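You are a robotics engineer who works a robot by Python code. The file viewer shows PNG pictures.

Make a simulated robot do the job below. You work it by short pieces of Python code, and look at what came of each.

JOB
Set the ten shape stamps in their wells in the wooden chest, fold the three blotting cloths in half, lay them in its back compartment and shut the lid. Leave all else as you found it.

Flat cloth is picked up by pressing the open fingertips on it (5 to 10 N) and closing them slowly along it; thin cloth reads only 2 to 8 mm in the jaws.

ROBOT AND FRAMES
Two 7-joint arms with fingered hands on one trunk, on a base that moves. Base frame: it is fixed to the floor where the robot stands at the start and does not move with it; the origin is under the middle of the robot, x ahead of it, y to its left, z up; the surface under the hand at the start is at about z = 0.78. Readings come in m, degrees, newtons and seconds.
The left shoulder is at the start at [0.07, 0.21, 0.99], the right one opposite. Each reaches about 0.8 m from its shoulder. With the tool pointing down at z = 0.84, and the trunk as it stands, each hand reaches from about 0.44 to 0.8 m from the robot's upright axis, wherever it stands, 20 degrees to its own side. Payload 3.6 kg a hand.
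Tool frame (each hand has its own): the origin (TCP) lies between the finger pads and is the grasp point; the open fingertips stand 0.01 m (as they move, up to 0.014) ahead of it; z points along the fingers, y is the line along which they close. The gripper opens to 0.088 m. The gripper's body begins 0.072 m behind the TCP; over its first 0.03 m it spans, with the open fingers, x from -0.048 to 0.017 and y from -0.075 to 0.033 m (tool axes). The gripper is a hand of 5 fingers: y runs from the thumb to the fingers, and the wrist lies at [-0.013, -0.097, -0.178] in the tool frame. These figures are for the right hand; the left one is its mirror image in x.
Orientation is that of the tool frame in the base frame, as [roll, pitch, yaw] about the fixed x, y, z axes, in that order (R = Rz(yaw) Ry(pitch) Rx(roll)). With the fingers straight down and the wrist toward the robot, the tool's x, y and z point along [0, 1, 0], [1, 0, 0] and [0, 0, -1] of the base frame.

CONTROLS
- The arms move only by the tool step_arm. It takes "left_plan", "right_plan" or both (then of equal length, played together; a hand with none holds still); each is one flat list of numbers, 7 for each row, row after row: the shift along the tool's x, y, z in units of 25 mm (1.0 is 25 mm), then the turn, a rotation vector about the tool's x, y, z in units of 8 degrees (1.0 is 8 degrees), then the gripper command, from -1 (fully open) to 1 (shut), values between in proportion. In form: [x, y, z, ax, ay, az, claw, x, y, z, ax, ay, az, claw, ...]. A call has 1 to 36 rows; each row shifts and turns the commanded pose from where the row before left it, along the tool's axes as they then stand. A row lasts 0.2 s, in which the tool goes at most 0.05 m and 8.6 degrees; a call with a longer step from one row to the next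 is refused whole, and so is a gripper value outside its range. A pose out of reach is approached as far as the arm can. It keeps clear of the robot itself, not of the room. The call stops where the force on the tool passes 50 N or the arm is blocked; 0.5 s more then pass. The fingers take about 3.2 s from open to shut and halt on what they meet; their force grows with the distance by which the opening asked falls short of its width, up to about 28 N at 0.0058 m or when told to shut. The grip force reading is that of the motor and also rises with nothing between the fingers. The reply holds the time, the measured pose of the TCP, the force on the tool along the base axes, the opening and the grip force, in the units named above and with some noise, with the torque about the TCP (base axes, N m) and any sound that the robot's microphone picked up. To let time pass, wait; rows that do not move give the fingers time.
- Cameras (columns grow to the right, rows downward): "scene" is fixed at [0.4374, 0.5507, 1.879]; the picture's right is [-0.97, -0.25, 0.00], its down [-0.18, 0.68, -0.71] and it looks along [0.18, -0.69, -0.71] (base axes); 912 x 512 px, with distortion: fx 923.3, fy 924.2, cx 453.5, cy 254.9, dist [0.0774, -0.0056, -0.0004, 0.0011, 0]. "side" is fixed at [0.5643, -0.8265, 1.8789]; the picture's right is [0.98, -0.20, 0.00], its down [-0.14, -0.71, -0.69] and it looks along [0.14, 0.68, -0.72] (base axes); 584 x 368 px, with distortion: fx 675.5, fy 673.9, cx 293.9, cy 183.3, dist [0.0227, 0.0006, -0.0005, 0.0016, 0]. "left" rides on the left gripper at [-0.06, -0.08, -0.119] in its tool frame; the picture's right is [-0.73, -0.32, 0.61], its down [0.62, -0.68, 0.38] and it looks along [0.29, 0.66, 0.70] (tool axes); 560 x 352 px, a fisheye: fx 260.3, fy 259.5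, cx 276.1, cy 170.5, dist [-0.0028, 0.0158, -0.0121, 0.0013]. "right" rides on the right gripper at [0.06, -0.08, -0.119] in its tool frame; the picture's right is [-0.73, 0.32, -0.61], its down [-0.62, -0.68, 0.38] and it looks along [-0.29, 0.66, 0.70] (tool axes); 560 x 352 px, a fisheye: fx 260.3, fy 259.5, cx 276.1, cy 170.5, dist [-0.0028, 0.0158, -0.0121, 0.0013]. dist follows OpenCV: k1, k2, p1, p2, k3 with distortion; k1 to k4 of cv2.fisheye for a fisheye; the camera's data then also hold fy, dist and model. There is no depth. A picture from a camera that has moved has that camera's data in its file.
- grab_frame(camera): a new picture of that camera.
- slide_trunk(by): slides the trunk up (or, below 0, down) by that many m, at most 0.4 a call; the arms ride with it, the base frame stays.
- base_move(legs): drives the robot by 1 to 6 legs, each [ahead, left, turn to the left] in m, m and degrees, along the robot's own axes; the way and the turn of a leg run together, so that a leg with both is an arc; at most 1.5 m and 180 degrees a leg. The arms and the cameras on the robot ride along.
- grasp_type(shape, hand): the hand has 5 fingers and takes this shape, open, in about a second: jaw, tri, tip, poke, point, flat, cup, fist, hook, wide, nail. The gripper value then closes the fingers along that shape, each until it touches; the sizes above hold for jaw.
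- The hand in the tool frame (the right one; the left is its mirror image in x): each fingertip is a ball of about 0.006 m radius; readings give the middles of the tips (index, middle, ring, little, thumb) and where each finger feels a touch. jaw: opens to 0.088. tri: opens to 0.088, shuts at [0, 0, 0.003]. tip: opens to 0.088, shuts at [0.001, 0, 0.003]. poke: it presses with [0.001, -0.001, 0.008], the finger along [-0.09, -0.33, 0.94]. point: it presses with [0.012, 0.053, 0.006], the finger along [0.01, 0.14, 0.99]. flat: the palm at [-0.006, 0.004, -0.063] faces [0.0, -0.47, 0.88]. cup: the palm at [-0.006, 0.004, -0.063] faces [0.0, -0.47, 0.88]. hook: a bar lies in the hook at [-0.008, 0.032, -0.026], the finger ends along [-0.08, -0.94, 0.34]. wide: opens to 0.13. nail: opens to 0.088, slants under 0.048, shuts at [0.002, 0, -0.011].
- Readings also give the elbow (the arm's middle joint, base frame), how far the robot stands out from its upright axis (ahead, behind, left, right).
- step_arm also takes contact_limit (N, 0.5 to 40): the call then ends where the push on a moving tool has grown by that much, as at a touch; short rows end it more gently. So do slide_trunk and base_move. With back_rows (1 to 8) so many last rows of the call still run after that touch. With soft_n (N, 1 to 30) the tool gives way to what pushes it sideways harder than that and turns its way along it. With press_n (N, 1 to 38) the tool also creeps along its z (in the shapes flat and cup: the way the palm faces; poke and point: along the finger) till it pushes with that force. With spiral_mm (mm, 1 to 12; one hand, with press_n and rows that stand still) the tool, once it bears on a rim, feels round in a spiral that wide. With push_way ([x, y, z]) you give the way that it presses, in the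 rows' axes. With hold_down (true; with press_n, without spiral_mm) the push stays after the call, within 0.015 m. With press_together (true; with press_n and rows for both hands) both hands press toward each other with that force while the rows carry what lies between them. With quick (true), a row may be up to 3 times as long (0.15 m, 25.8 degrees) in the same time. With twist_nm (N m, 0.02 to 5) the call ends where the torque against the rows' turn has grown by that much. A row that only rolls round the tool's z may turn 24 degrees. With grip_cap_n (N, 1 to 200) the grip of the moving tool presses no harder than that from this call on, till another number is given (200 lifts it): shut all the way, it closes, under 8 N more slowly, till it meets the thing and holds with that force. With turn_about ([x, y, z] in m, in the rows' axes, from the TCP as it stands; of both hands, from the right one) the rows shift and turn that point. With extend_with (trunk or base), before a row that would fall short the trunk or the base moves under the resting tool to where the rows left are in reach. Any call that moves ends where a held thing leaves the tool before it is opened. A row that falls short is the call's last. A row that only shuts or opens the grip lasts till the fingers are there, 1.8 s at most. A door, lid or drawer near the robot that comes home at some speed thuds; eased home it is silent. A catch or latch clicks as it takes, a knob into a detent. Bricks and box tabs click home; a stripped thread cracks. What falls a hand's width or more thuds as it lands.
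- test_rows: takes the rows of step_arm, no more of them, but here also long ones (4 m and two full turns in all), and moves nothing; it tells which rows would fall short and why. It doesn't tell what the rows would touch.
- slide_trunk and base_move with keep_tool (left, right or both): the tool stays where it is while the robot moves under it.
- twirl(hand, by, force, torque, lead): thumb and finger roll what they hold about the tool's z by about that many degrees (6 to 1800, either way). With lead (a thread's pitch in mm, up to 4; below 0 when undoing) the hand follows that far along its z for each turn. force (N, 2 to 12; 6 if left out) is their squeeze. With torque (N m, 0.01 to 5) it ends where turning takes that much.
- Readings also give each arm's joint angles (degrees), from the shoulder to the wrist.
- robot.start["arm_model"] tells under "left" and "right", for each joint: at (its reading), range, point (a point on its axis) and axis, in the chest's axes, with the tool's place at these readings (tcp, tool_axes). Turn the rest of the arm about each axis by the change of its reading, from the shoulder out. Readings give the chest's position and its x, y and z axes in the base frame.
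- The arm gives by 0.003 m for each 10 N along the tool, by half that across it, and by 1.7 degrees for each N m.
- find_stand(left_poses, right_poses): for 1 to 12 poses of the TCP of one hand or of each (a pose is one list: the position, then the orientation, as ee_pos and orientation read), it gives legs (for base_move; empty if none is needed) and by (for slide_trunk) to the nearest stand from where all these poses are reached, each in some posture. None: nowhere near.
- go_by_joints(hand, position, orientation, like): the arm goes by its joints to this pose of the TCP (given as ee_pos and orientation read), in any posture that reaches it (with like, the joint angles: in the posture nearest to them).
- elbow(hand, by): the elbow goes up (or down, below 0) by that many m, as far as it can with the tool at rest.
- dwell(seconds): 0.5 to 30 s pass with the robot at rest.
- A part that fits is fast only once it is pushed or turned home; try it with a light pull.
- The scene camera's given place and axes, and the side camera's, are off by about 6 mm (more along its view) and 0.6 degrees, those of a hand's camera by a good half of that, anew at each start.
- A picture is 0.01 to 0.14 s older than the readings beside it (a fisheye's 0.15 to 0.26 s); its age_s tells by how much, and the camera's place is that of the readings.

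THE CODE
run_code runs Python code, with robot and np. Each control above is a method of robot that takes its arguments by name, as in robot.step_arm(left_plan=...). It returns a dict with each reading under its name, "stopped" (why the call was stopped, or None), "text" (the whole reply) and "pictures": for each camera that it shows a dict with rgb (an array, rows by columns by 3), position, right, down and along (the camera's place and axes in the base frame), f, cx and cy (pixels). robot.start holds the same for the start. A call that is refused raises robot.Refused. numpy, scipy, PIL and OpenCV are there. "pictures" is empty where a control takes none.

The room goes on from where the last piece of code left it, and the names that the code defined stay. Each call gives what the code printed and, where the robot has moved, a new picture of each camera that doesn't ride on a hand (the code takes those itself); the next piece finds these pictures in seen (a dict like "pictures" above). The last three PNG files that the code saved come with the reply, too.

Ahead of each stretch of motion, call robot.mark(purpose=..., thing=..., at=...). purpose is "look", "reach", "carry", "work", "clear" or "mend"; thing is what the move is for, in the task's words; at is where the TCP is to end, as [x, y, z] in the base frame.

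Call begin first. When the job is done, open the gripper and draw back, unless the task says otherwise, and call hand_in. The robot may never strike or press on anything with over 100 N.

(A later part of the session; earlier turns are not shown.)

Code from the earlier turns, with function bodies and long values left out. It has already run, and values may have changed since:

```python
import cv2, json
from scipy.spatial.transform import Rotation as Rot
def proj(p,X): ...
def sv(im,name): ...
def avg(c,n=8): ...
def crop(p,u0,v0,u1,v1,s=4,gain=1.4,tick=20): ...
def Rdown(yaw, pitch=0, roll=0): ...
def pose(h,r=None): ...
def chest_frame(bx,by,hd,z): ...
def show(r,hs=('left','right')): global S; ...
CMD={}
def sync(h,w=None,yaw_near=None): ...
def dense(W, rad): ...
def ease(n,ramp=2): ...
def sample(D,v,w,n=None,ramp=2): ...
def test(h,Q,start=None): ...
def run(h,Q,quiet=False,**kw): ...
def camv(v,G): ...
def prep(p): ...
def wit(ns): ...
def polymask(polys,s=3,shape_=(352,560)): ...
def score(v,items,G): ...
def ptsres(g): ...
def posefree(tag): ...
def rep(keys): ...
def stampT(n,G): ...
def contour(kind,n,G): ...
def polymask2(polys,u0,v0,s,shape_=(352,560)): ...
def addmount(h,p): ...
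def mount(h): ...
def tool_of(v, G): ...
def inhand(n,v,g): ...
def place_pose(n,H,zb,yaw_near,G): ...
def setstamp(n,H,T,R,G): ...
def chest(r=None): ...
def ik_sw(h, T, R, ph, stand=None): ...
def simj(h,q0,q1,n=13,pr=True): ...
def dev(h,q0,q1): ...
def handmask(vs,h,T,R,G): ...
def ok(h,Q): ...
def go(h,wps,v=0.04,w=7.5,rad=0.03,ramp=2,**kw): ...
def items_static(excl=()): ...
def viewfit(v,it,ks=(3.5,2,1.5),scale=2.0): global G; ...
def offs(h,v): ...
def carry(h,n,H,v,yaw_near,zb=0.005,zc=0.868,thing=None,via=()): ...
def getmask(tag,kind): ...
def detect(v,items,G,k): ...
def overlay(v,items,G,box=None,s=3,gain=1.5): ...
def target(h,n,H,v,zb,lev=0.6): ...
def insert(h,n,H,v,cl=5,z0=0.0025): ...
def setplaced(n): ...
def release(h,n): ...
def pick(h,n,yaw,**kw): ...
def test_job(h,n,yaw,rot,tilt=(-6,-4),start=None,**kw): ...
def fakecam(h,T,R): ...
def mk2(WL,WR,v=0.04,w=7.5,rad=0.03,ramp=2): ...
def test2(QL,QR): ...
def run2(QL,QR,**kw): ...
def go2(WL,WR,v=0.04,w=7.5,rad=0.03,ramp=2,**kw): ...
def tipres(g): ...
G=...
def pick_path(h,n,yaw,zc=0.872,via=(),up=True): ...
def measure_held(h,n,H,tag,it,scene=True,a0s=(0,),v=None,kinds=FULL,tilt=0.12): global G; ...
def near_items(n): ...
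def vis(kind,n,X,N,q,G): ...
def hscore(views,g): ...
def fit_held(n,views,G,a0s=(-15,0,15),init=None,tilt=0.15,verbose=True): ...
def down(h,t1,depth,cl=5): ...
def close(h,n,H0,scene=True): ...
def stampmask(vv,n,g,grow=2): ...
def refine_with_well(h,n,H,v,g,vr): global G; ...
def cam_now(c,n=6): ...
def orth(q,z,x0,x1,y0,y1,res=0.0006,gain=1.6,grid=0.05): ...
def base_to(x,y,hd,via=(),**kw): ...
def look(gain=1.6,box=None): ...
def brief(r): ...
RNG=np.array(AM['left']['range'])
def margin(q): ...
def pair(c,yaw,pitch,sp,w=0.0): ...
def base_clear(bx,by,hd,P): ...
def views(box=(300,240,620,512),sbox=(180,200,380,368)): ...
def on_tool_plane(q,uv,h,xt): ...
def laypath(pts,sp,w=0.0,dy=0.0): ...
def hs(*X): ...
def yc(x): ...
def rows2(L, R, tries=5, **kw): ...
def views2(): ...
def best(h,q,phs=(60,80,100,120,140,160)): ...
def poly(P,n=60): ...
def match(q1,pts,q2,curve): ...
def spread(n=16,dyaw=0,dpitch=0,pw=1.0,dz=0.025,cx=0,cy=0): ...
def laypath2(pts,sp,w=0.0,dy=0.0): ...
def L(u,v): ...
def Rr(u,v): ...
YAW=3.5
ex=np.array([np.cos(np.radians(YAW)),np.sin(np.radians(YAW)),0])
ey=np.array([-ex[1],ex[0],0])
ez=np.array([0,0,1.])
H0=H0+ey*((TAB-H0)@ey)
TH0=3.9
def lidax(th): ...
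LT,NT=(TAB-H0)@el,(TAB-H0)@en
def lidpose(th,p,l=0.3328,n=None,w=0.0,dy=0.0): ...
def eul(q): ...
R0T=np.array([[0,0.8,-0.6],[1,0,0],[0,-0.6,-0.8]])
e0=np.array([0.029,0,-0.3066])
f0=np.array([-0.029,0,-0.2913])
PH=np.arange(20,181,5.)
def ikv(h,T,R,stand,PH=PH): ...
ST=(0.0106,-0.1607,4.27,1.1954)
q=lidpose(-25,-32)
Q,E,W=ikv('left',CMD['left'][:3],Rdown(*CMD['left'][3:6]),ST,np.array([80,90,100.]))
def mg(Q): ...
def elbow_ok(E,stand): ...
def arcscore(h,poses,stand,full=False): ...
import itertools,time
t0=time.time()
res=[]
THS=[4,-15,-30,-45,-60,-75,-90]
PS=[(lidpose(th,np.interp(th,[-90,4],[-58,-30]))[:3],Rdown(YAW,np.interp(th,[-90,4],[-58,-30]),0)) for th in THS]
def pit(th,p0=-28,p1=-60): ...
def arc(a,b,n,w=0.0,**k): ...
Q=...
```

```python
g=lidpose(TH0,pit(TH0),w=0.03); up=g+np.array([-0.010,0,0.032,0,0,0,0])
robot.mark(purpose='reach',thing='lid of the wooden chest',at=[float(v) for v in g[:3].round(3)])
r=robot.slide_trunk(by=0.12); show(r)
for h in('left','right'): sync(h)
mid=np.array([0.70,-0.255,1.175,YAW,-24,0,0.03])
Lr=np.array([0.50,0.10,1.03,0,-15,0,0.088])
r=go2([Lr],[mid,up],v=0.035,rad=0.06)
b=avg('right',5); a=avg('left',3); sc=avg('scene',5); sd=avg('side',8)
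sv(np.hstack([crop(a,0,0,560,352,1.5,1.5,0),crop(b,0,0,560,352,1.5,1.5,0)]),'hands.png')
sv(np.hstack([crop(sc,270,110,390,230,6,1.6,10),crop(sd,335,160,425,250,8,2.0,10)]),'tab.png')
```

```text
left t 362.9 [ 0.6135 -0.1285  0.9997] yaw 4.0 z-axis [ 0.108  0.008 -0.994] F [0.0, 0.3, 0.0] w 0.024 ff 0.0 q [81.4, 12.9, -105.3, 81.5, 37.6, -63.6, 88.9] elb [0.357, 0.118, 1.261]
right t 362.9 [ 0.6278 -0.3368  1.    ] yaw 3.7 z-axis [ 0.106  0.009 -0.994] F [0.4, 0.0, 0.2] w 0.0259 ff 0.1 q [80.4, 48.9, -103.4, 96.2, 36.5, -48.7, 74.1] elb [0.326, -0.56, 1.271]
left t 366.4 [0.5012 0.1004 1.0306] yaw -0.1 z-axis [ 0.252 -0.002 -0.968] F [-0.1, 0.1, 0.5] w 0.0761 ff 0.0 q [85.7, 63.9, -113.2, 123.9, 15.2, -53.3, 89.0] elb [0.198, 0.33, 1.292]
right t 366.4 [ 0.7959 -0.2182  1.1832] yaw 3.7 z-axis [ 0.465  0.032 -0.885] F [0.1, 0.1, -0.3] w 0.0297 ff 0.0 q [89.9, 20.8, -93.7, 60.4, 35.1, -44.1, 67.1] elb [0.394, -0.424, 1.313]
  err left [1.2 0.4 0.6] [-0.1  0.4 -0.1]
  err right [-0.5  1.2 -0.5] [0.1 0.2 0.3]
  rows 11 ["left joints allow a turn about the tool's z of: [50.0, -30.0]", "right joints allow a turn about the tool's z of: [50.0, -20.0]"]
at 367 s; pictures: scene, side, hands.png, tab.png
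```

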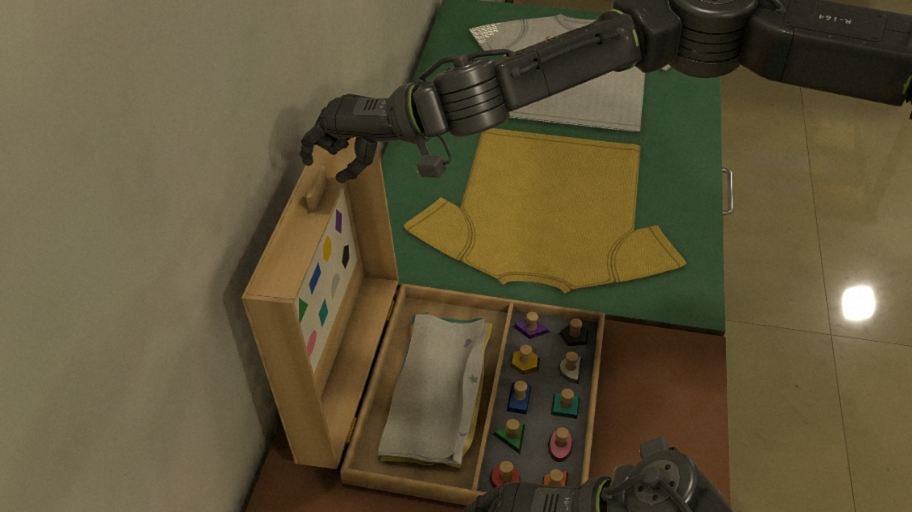

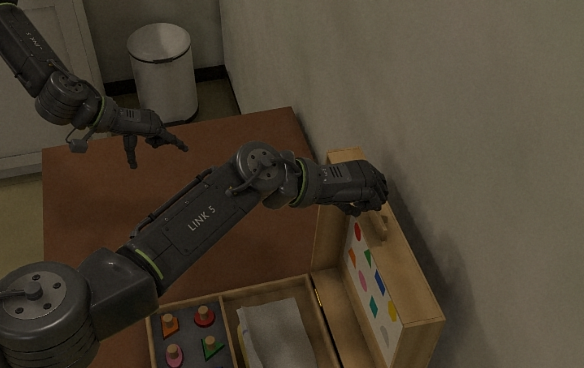

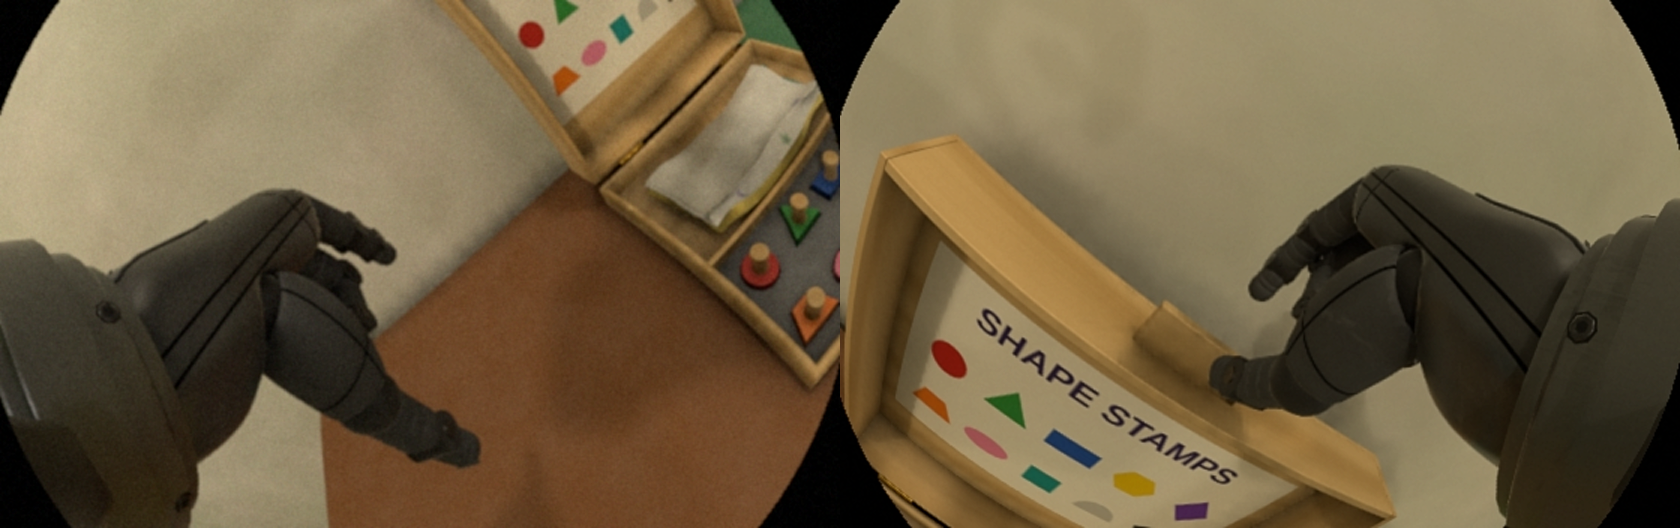

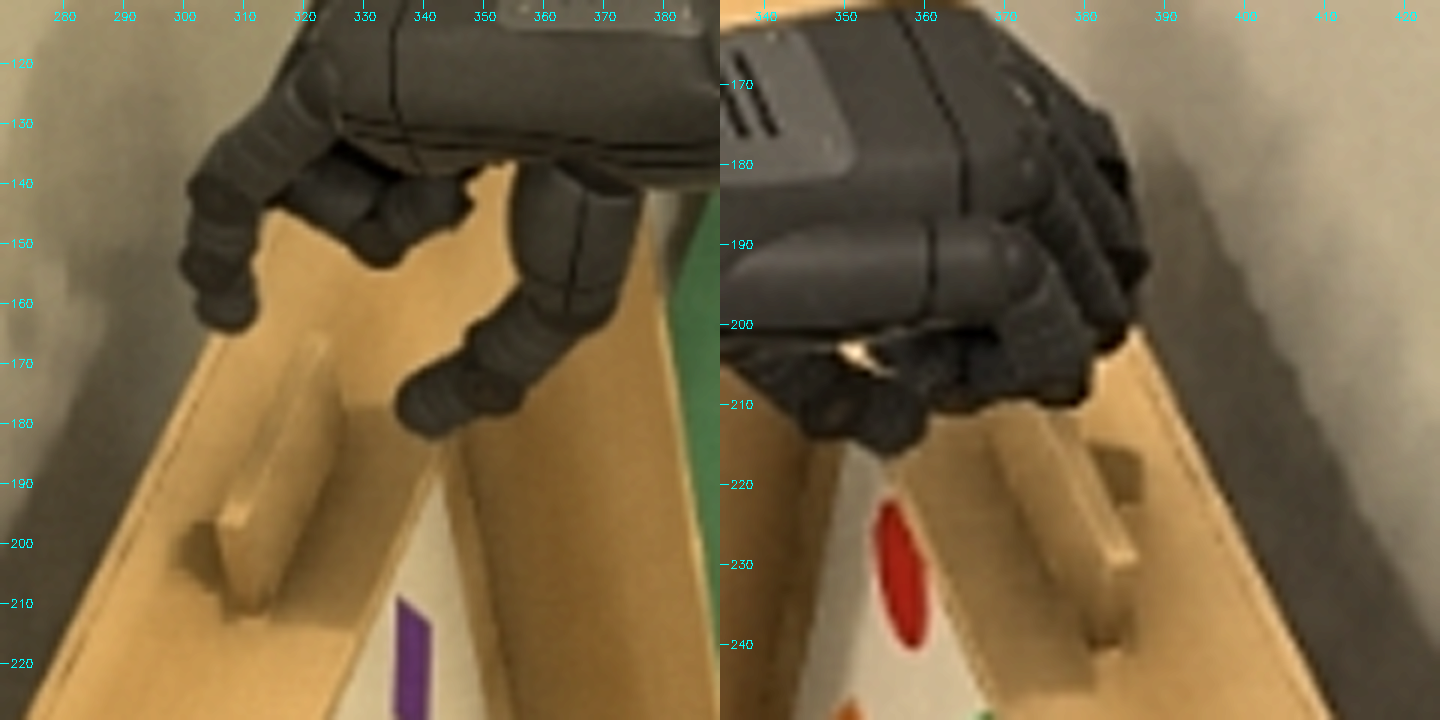

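```python
B=camv(('right',b,'x'),G); SC=camv(('scene',sc,'x'),G); SD=camv(('side',sd,'x'),G)
T,R=pose('right',r); tips=T+np.array(r['right_fingertips'])@R.T
print(tips.round(4)); print('scene tips',proj(SC,tips[[0,4]]),'side',proj(SD,tips[[0,4]]))
el,en=lidax(TH0)
pts=np.array([H0+l*el+(NT+dn)*en+dy*ey for l in (0.3205,0.3428) for dn in(-0.0025,0.0025) for dy in (-0.0293,0.0293)])
im=crop(b,170,160,330,300,7,1.5,10).copy()
for u,v in proj(B,np.vstack([pts,tips[[0,4]]])): cv2.circle(im,(int((u-170+0.5)*7),int((v-160+0.5)*7)),3,(0,255,255),-1)
sv(im,'tab.png')
sv(crop(sc,370,270,620,512,4,1.6,0),'in.png')
```

```text
[[ 0.8161 -0.2165  1.1908]
 [ 0.7748 -0.2271  1.2169]
 [ 0.77   -0.2405  1.2217]
 [ 0.7673 -0.2515  1.2265]
 [ 0.7785 -0.2191  1.1715]]
scene tips [[305.4233 160.0703]
 [338.5399 176.9769]] side [[384.2431 197.1182]
 [357.7036 211.6295]]
at 367 s; pictures: tab.png, in.png
```

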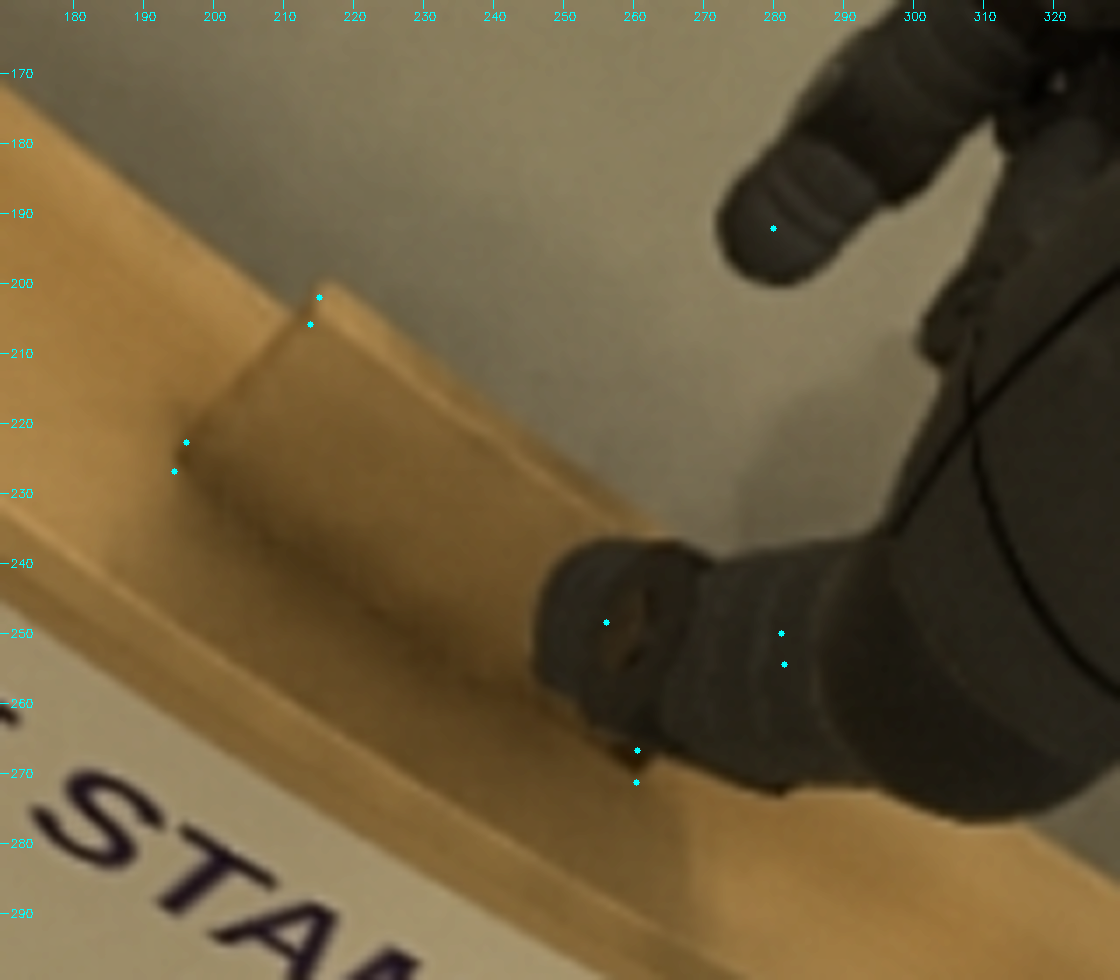

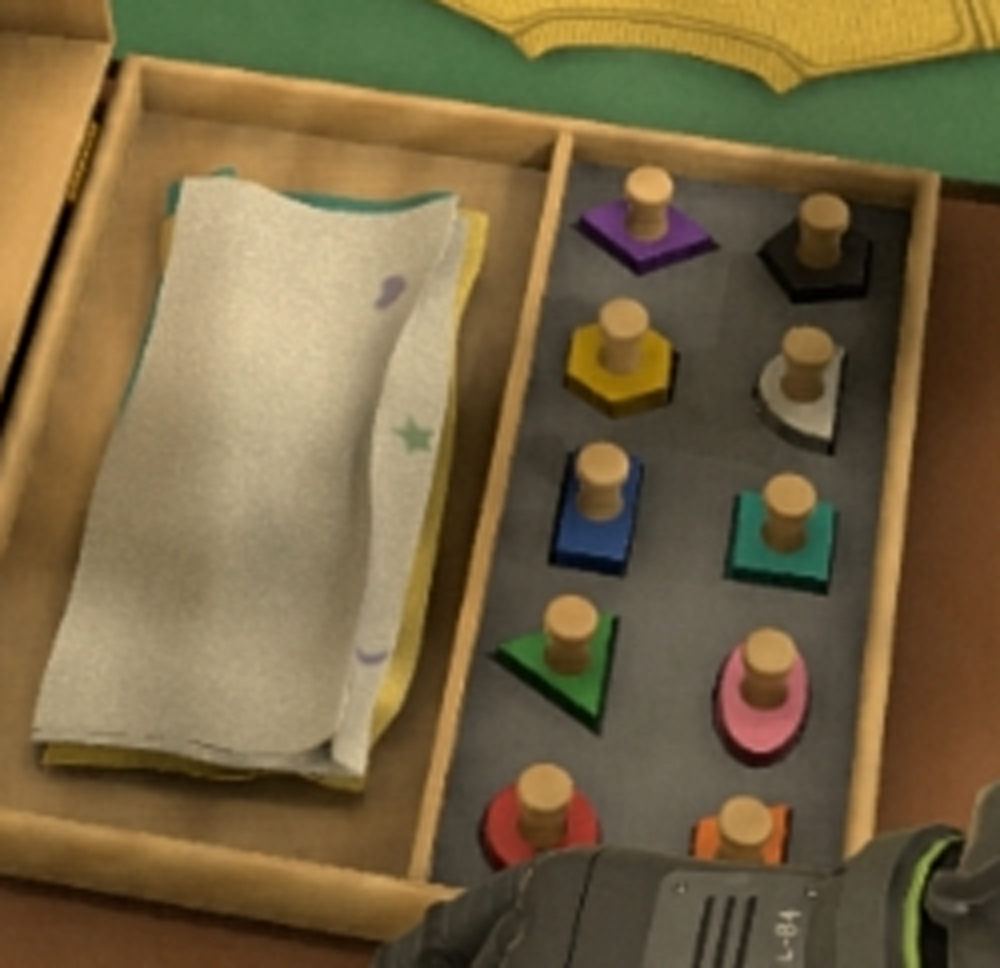

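```python
def pit(th): return np.interp(th,[-90,-60,4],[-60,-50,-20])
NT=NT+0.0003
g=lidpose(TH0,-20,l=0.3345,w=0.016)
pre=lidpose(TH0,-23,l=0.350,w=0.021)
r=go('right',[pre,g],v=0.01,rad=0.01,ramp=1)
q=lidpose(TH0,-20,l=0.3335,w=0.0)
r=run('right',np.array([q,q,q,q]),grip_cap_n=6)
print(r['text'])
b=avg('right',4); sc=avg('scene',4)
sv(np.hstack([crop(b,180,140,360,290,5,1.5,0),crop(sc,270,110,395,235,6,1.6,10)]),'tab.png')
print(test('right',arc(TH0,-90,30,l=0.3335)[1:]))
```

```text
right t 371.4 [ 0.8066 -0.2176  1.1537] yaw 4.0 z-axis [ 0.343  0.022 -0.939] F [0.4, 0.2, 0.7] w 0.0151 ff 0.0 q [88.4, 14.2, -92.6, 45.9, 49.1, -42.0, 52.3] elb [0.399, -0.389, 1.305]
  err mm [-0.6  1.8  0.2] deg [-0.09 -0.11  0.5 ] rows 5
   ["right joints allow a turn about the tool's z of: [40.0, -20.0]"]
right t 373.4 [ 0.8063 -0.218   1.1527] yaw 3.9 z-axis [ 0.343  0.022 -0.939] F [1.0, -0.4, 0.5] w 0.0038 ff 6.5 q [88.3, 14.3, -92.6, 46.1, 48.9, -42.1, 52.5] elb [0.399, -0.39, 1.305]
  err mm [-0.8  1.4  0.2] deg [-0.09 -0.11  0.4 ] rows 4
   ["right joints allow a turn about the tool's z of: [40.0, -20.0]"]
t: 373.4
left_ee_pos: [0.5013, 0.1003, 1.0306]
left_orientation: [165.4, 0.1, 89.9]
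left_ft_force: [0.1, 0.1, 0.5]
left_mean force: [0.06, 0.03, 0.59]
left_wrist_torque: [-0.02, 0.06, 0.02]
left_width: 0.0761
left_finger_force: 0.0
left_shape: tip
left_fingertips: [[0.0003, 0.05, 0.0018], [0.0071, -0.0029, -0.0391], [0.0208, -0.006, -0.0466], [0.0313, -0.0073, -0.0517], [-0.0002, -0.0502, 0.0011]]
left_joint angles: [85.7, 63.9, -113.2, 124.0, 15.2, -53.4, 89.1]
left_elbow: [0.198, 0.33, 1.292]
right_ee_pos: [0.8063, -0.218, 1.1527]
right_orientation: [159.9, 0.1, 93.9]
right_ft_force: [1.0, -0.4, 0.5]
right_mean force: [0.99, -0.32, 0.59]
right_wrist_torque: [-0.02, 0.09, -0.08]
right_width: 0.0038
right_finger_force: 6.5
right_shape: tip
right_fingertips: [[0.0009, 0.007, 0.0033], [-0.0068, -0.0026, -0.0463], [-0.021, -0.0059, -0.0531], [-0.031, -0.0068, -0.0585], [-0.0008, -0.0068, 0.0022]]
right_touch: [[0.0007, 0.0039, 0.0011], -, -, -, [-0.0005, -0.0034, 0.0042]]
right_joint angles: [88.3, 14.3, -92.6, 46.1, 48.9, -42.1, 52.5]
right_elbow: [0.399, -0.39, 1.305]
right joints allow a turn about the tool's z of: [40.0, -20.0]
trunk travel left (down, up): [-0.851, 0.089]
robot x, y, heading: [0.0062, -0.1624, 4.2]
stands out: [0.81, 0.27, 0.55, 0.32]
chest position: [0.011, -0.159, 1.3153]
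chest axes: [[0.9972, 0.0746, -0.0035], [-0.0746, 0.9972, -0.0005], [0.0034, 0.0008, 1.0]]
every row is in reach
right fingertips at the last pose, as now bent (base frame): [[0.429, -0.242, 0.852], [0.38, -0.253, 0.871], [0.374, -0.267, 0.87], [0.371, -0.278, 0.872], [0.421, -0.243, 0.84]]
at 374 s; pictures: scene, side, tab.png
```

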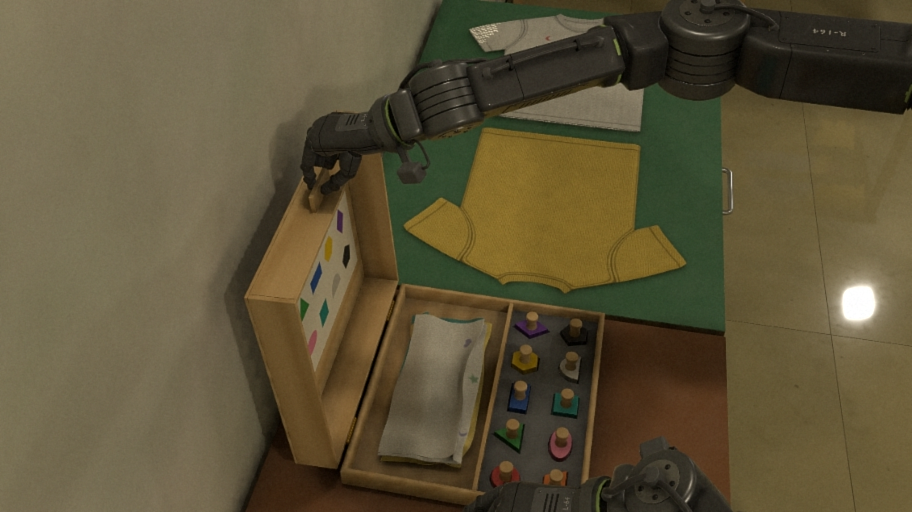

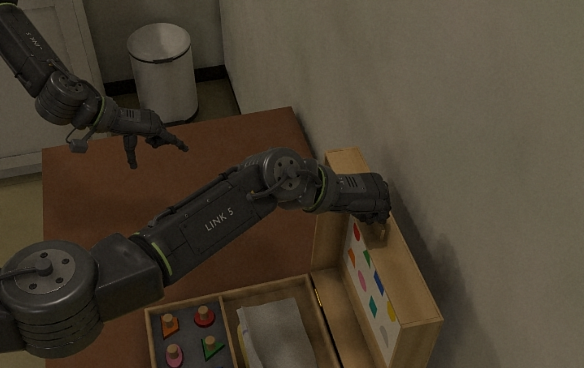

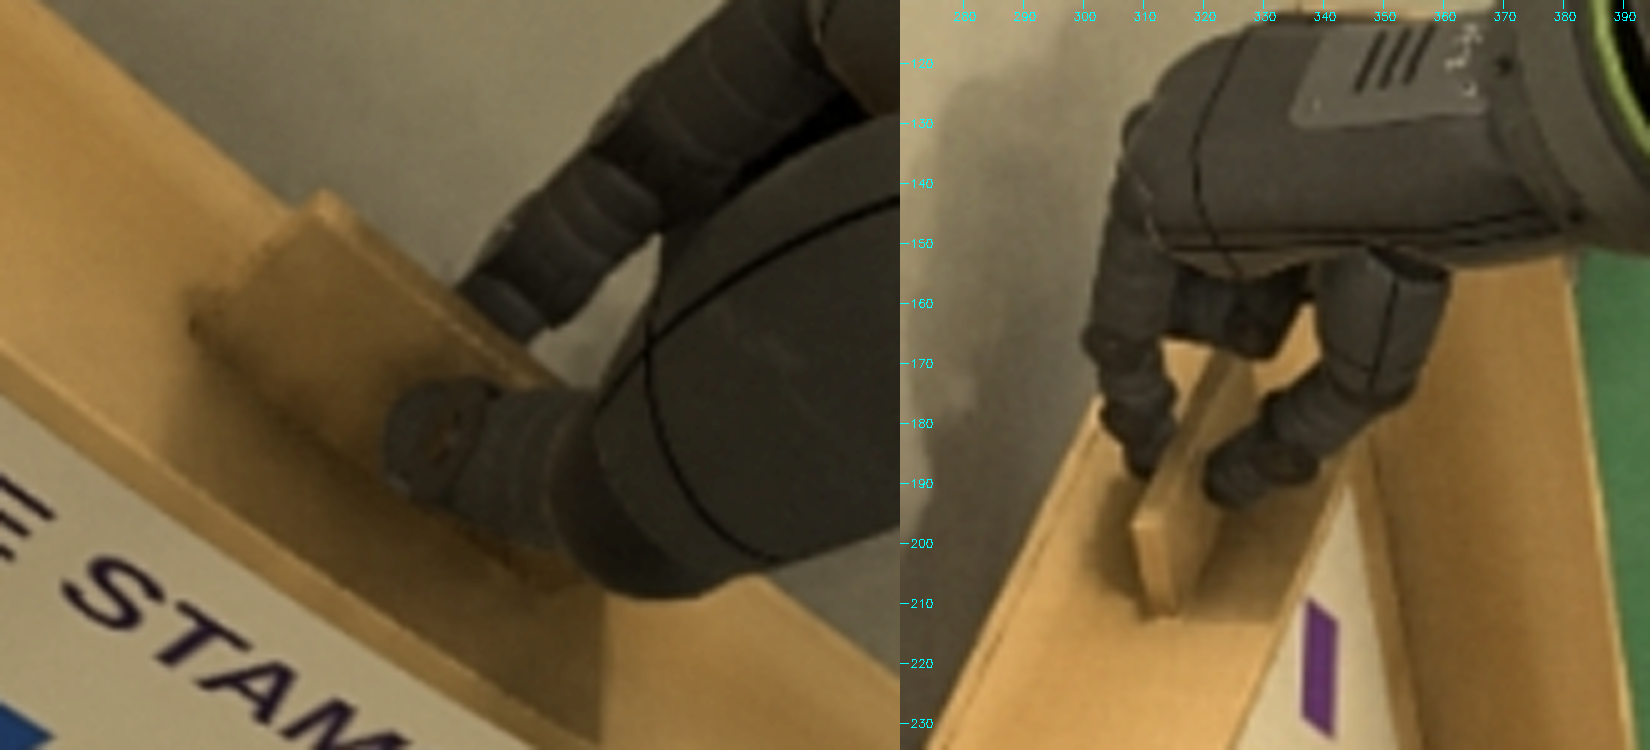

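```python
qe=lidpose(-90,-60,l=0.3328)
robot.mark(purpose='work',thing='lid of the wooden chest',at=[float(v) for v in qe[:3].round(3)])
def arcrows(a,b,n,ramp=3,l0=0.3335,l1=0.3335):
    u=ease(n,ramp)[0]
    return np.array([lidpose(a+(b-a)*t,pit(a+(b-a)*t),l=l0+(l1-l0)*t) for t in u])
Q=arcrows(TH0,-42,19)
print(np.linalg.norm(np.diff(np.vstack([CMD['right'],Q])[:,:3],axis=0),axis=1).round(3))
assert 'every row is in reach' in test('right',Q)
r=run('right',Q)
print([l for l in r['text'].split('\n') if l.startswith('right_')])
b=avg('right',4); sc=avg('scene',4)
T,R=pose('right',r); SC=camv(('scene',sc,'x'),G); u,v=proj(SC,T[None])[0].astype(int)
sv(np.hstack([crop(b,180,140,360,290,5,1.5,0),crop(sc,u-60,v-70,u+65,v+55,6,1.6,10)]),'tab.png')
```

```text
[0.004 0.008 0.013 0.017 0.017 0.017 0.017 0.017 0.017 0.017 0.017 0.017 0.017 0.017 0.017 0.017 0.013 0.008 0.004]
right t 378.5 [ 0.5528 -0.2349  1.0877] yaw 3.6 z-axis [ 0.657  0.041 -0.752] F [2.1, 0.6, -2.0] w 0.0038 ff 5.8 q [61.5, 45.3, -91.3, 125.1, -18.0, -81.2, 94.1] elb [0.314, -0.546, 1.202]
  err mm [-1.2 -0.   1. ] deg [-0.02  0.36  0.1 ] rows 19
   ["right joints allow a turn about the tool's z of: [0.0, -100.0]"]
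['right_ee_pos: [0.5528, -0.2349, 1.0877]', 'right_orientation: [138.8, 0.0, 93.6]', 'right_ft_force: [2.1, 0.6, -2.0]', 'right_wrist_torque: [0.1, 0.08, 0.01]', 'right_width: 0.0038', 'right_finger_force: 5.8', 'right_shape: tip', 'right_fingertips: [[0.0009, 0.007, 0.0033], [-0.0073, -0.0003, -0.0491], [-0.0202, -0.006, -0.0548], [-0.0314, -0.0048, -0.0589], [0.0008, -0.0079, 0.0017]]', 'right_touch: [[0.0009, 0.0028, 0.0026], -, -, -, [0.0009, -0.0024, 0.0019]]', 'right_joint angles: [61.5, 45.3, -91.3, 125.1, -18.0, -81.2, 94.1]', 'right_elbow: [0.314, -0.546, 1.202]']
at 379 s; pictures: scene, side, tab.png
```

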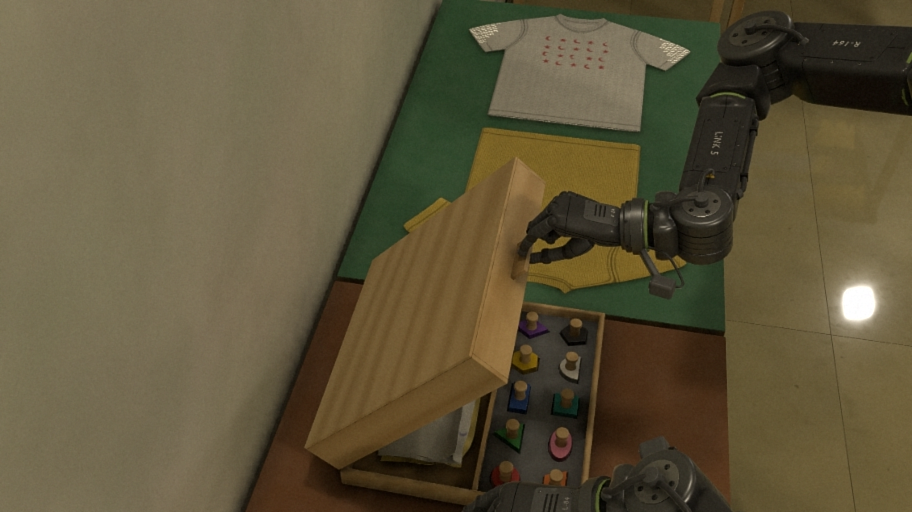

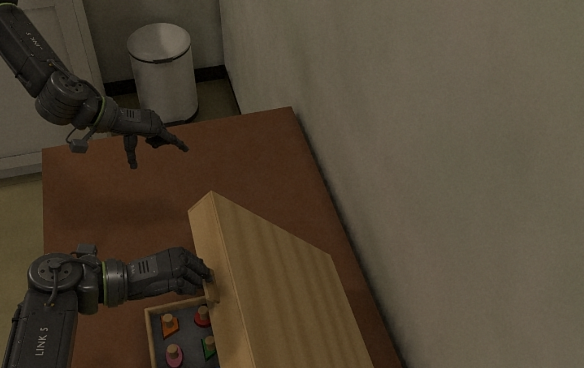

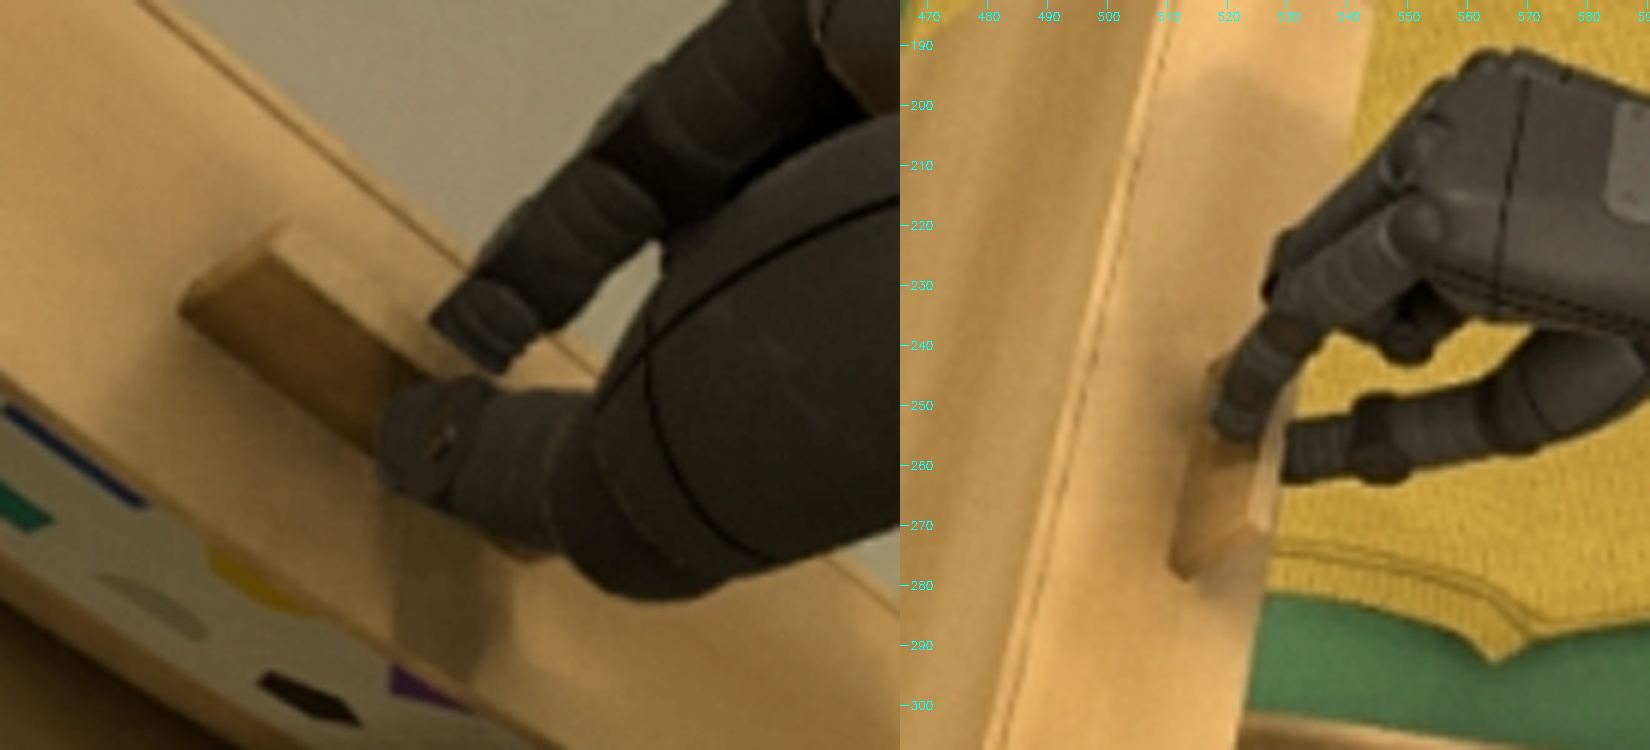

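```python
B=camv(('right',b,'x'),G); T,R=pose('right',r); tips=T+np.array(r['right_fingertips'])@R.T
c=tips[[0,4]].mean(0)-H0; th=np.degrees(np.arctan2(c@ex,c@ez)-np.arctan2(NT,0.3335)); print('theta',th,'radius',np.hypot(c@ex,c@ez),np.hypot(NT,0.3335))
el,en=lidax(th); print('tips l',(tips[[0,4]]-H0)@el)
pts=np.array([H0+l*el+(NT+dn)*en+dy*ey for l in (0.3205,0.3428) for dn in(-0.0025,0.0025) for dy in (-0.0293,0.0293)])
im=crop(b,190,160,330,290,7,1.5,10).copy()
for u,v in proj(B,np.vstack([pts,tips[[0,4]]])): cv2.circle(im,(int((u-190+0.5)*7),int((v-160+0.5)*7)),3,(0,255,255),-1)
sv(im,'tab.png')
Q=arcrows(-42,-90,24,l0=0.3328,l1=0.3322); print(test('right',Q))
ST=(0.011,-0.159,4.27,r['chest position'][2]); print(ST)
P2=np.arange(80,181,10.); print(P2)
for t in (-42,-48,-55,-62,-70,-78,-84,-90):
    q=lidpose(t,pit(t)); Qj,E,W=ikv('right',q[:3],Rdown(*q[3:6]),ST,P2); print(t,mg(Qj).round().astype(int),E[:,2].round(2))
```

```text
theta -42.150040873624846 radius 0.336563435979673 0.3345630558577067
tips l [0.3346 0.3364]
every row is in reach
right fingertips at the last pose, as now bent (base frame): [[0.429, -0.242, 0.852], [0.381, -0.253, 0.872], [0.375, -0.267, 0.872], [0.372, -0.278, 0.873], [0.421, -0.242, 0.84]]
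(0.011, -0.159, 4.27, 1.3153)
[ 80.  90. 100. 110. 120. 130. 140. 150. 160. 170. 180.]
-42 [-4 -2  1  4  8 11 15 19 20 20 20] [1.27 1.23 1.19 1.15 1.12 1.09 1.06 1.04 1.02 1.01 1.01]
-48 [-10  -6  -2   3   8  13  18  18  18  18  18] [1.25 1.21 1.18 1.14 1.11 1.08 1.05 1.03 1.02 1.01 1.01]
-55 [-16 -11  -5   1   7  14  19  19  19  19  19] [1.22 1.19 1.16 1.13 1.1  1.07 1.05 1.04 1.02 1.01 1.01]
-62 [-21 -15  -9  -2   6  13  21  23  23  23  23] [1.19 1.17 1.14 1.12 1.09 1.07 1.05 1.04 1.03 1.02 1.02]
-70 [-25 -19 -12  -5   3  11  19  28  31  31  31] [1.16 1.14 1.12 1.1  1.08 1.07 1.05 1.04 1.03 1.03 1.03]
-78 [-28 -22 -15  -8   0   8  16  24  31  39  35] [1.13 1.12 1.1  1.08 1.07 1.06 1.05 1.04 1.03 1.03 1.03]
-84 [-29 -23 -17 -10  -3   5  12  20  27  34  35] [1.11 1.1  1.08 1.07 1.06 1.05 1.04 1.03 1.03 1.02 1.02]
-90 [-29 -23 -17 -11  -4   2   9  15  22  28  31] [1.08 1.07 1.06 1.06 1.05 1.04 1.03 1.03 1.02 1.02 1.02]
at 381 s; pictures: scene, side, tab.png
```

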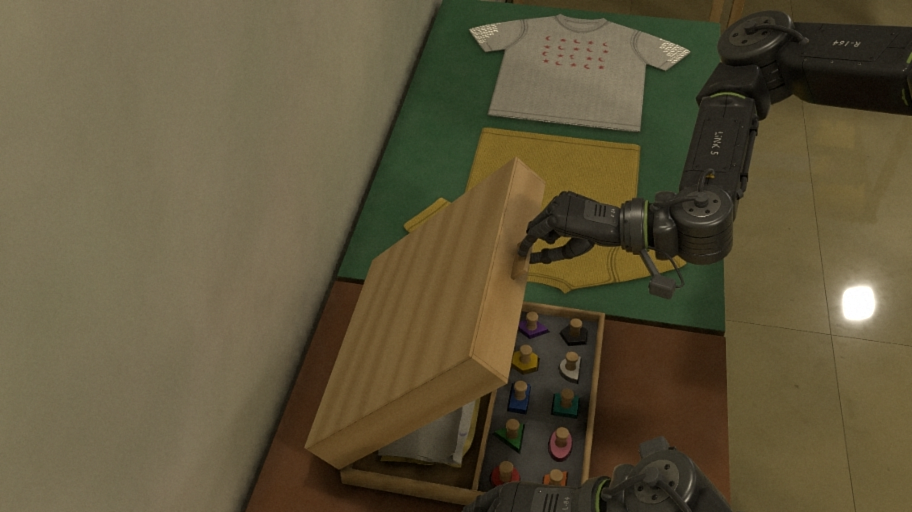

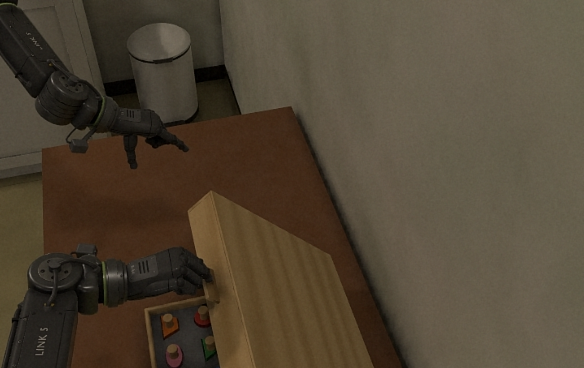

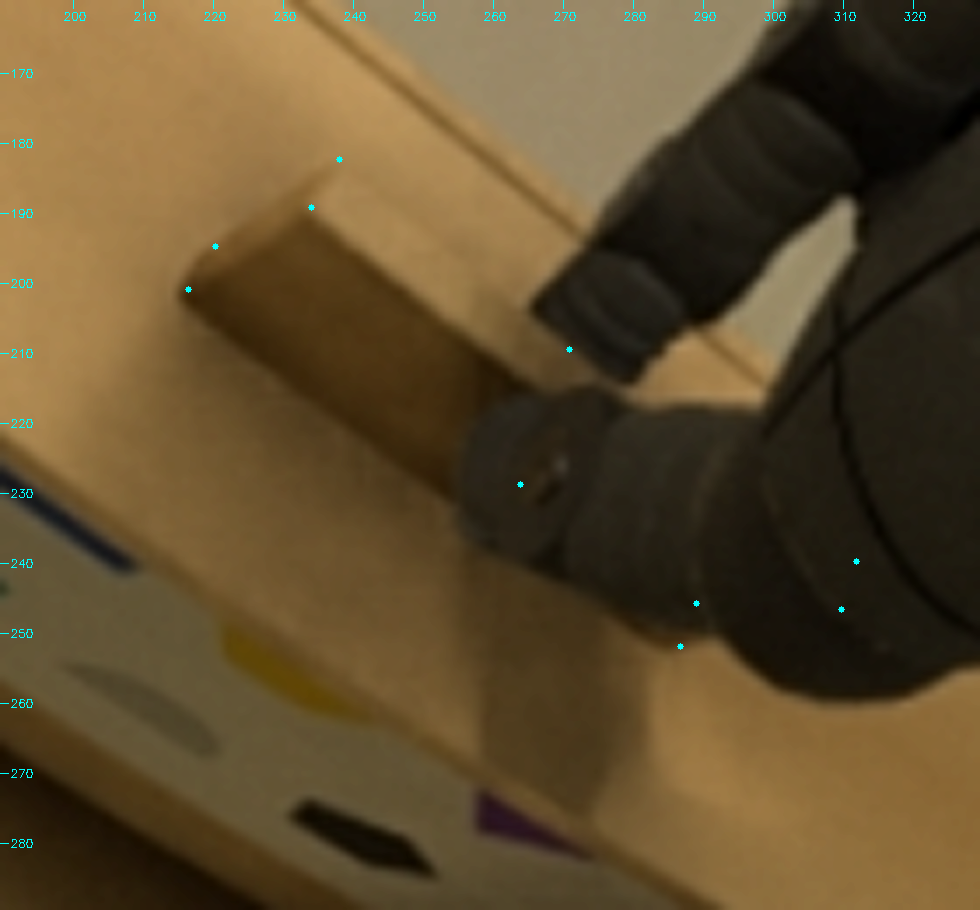

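```python
Q=arcrows(-42,-87.5,22,ramp=4,l0=0.3322,l1=0.3315)
assert 'every row is in reach' in test('right',Q)
r=run('right',Q)
print([l for l in r['text'].split('\n') if l.startswith('right_') or 'sound' in l])
b=avg('right',4); sc=avg('scene',4); a=avg('left',4)
T,R=pose('right',r); SC=camv(('scene',sc,'x'),G); u,v=proj(SC,T[None])[0].astype(int)
sv(np.hstack([crop(b,180,140,360,290,5,1.5,0),crop(sc,u-60,v-70,u+65,v+55,6,1.6,10)]),'tab.png')
sv(np.hstack([crop(a,0,0,560,352,1.5,1.5,0),crop(b,0,0,560,352,1.5,1.5,0)]),'hands.png')
```

```text
right t 387.6 [ 0.4232 -0.2434  0.864 ] yaw 3.7 z-axis [ 0.854  0.055 -0.517] F [-1.4, 0.3, -0.6] w 0.0008 ff 6.0 q [-0.1, 29.0, -64.7, 88.1, -96.2, -68.5, 123.2] elb [0.113, -0.489, 1.034]
  err mm [-3.8 -0.8  2.6] deg [-0.02  0.27  0.2 ] rows 22
   ["right joints allow a turn about the tool's z of: [120.0, -220.0]"]
['right_ee_pos: [0.4232, -0.2434, 0.864]', 'right_orientation: [121.1, 0.0, 93.7]', 'right_ft_force: [-1.4, 0.3, -0.6]', 'right_wrist_torque: [0.14, -0.04, 0.1]', 'right_width: 0.0008', 'right_finger_force: 6.0', 'right_shape: tip', 'right_fingertips: [[0.0011, 0.0051, 0.0027], [-0.0072, -0.0023, -0.0485], [-0.0214, -0.0035, -0.0548], [-0.0314, -0.0048, -0.0589], [0.0005, -0.0102, 0.0031]]', 'right_touch: [[0.0011, 0.0016, 0.0049], -, -, -, [0.0003, -0.006, 0.001]]', 'right_joint angles: [-0.1, 29.0, -64.7, 88.1, -96.2, -68.5, 123.2]', 'right_elbow: [0.113, -0.489, 1.034]']
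at 388 s; pictures: scene, side, tab.png, hands.png
```

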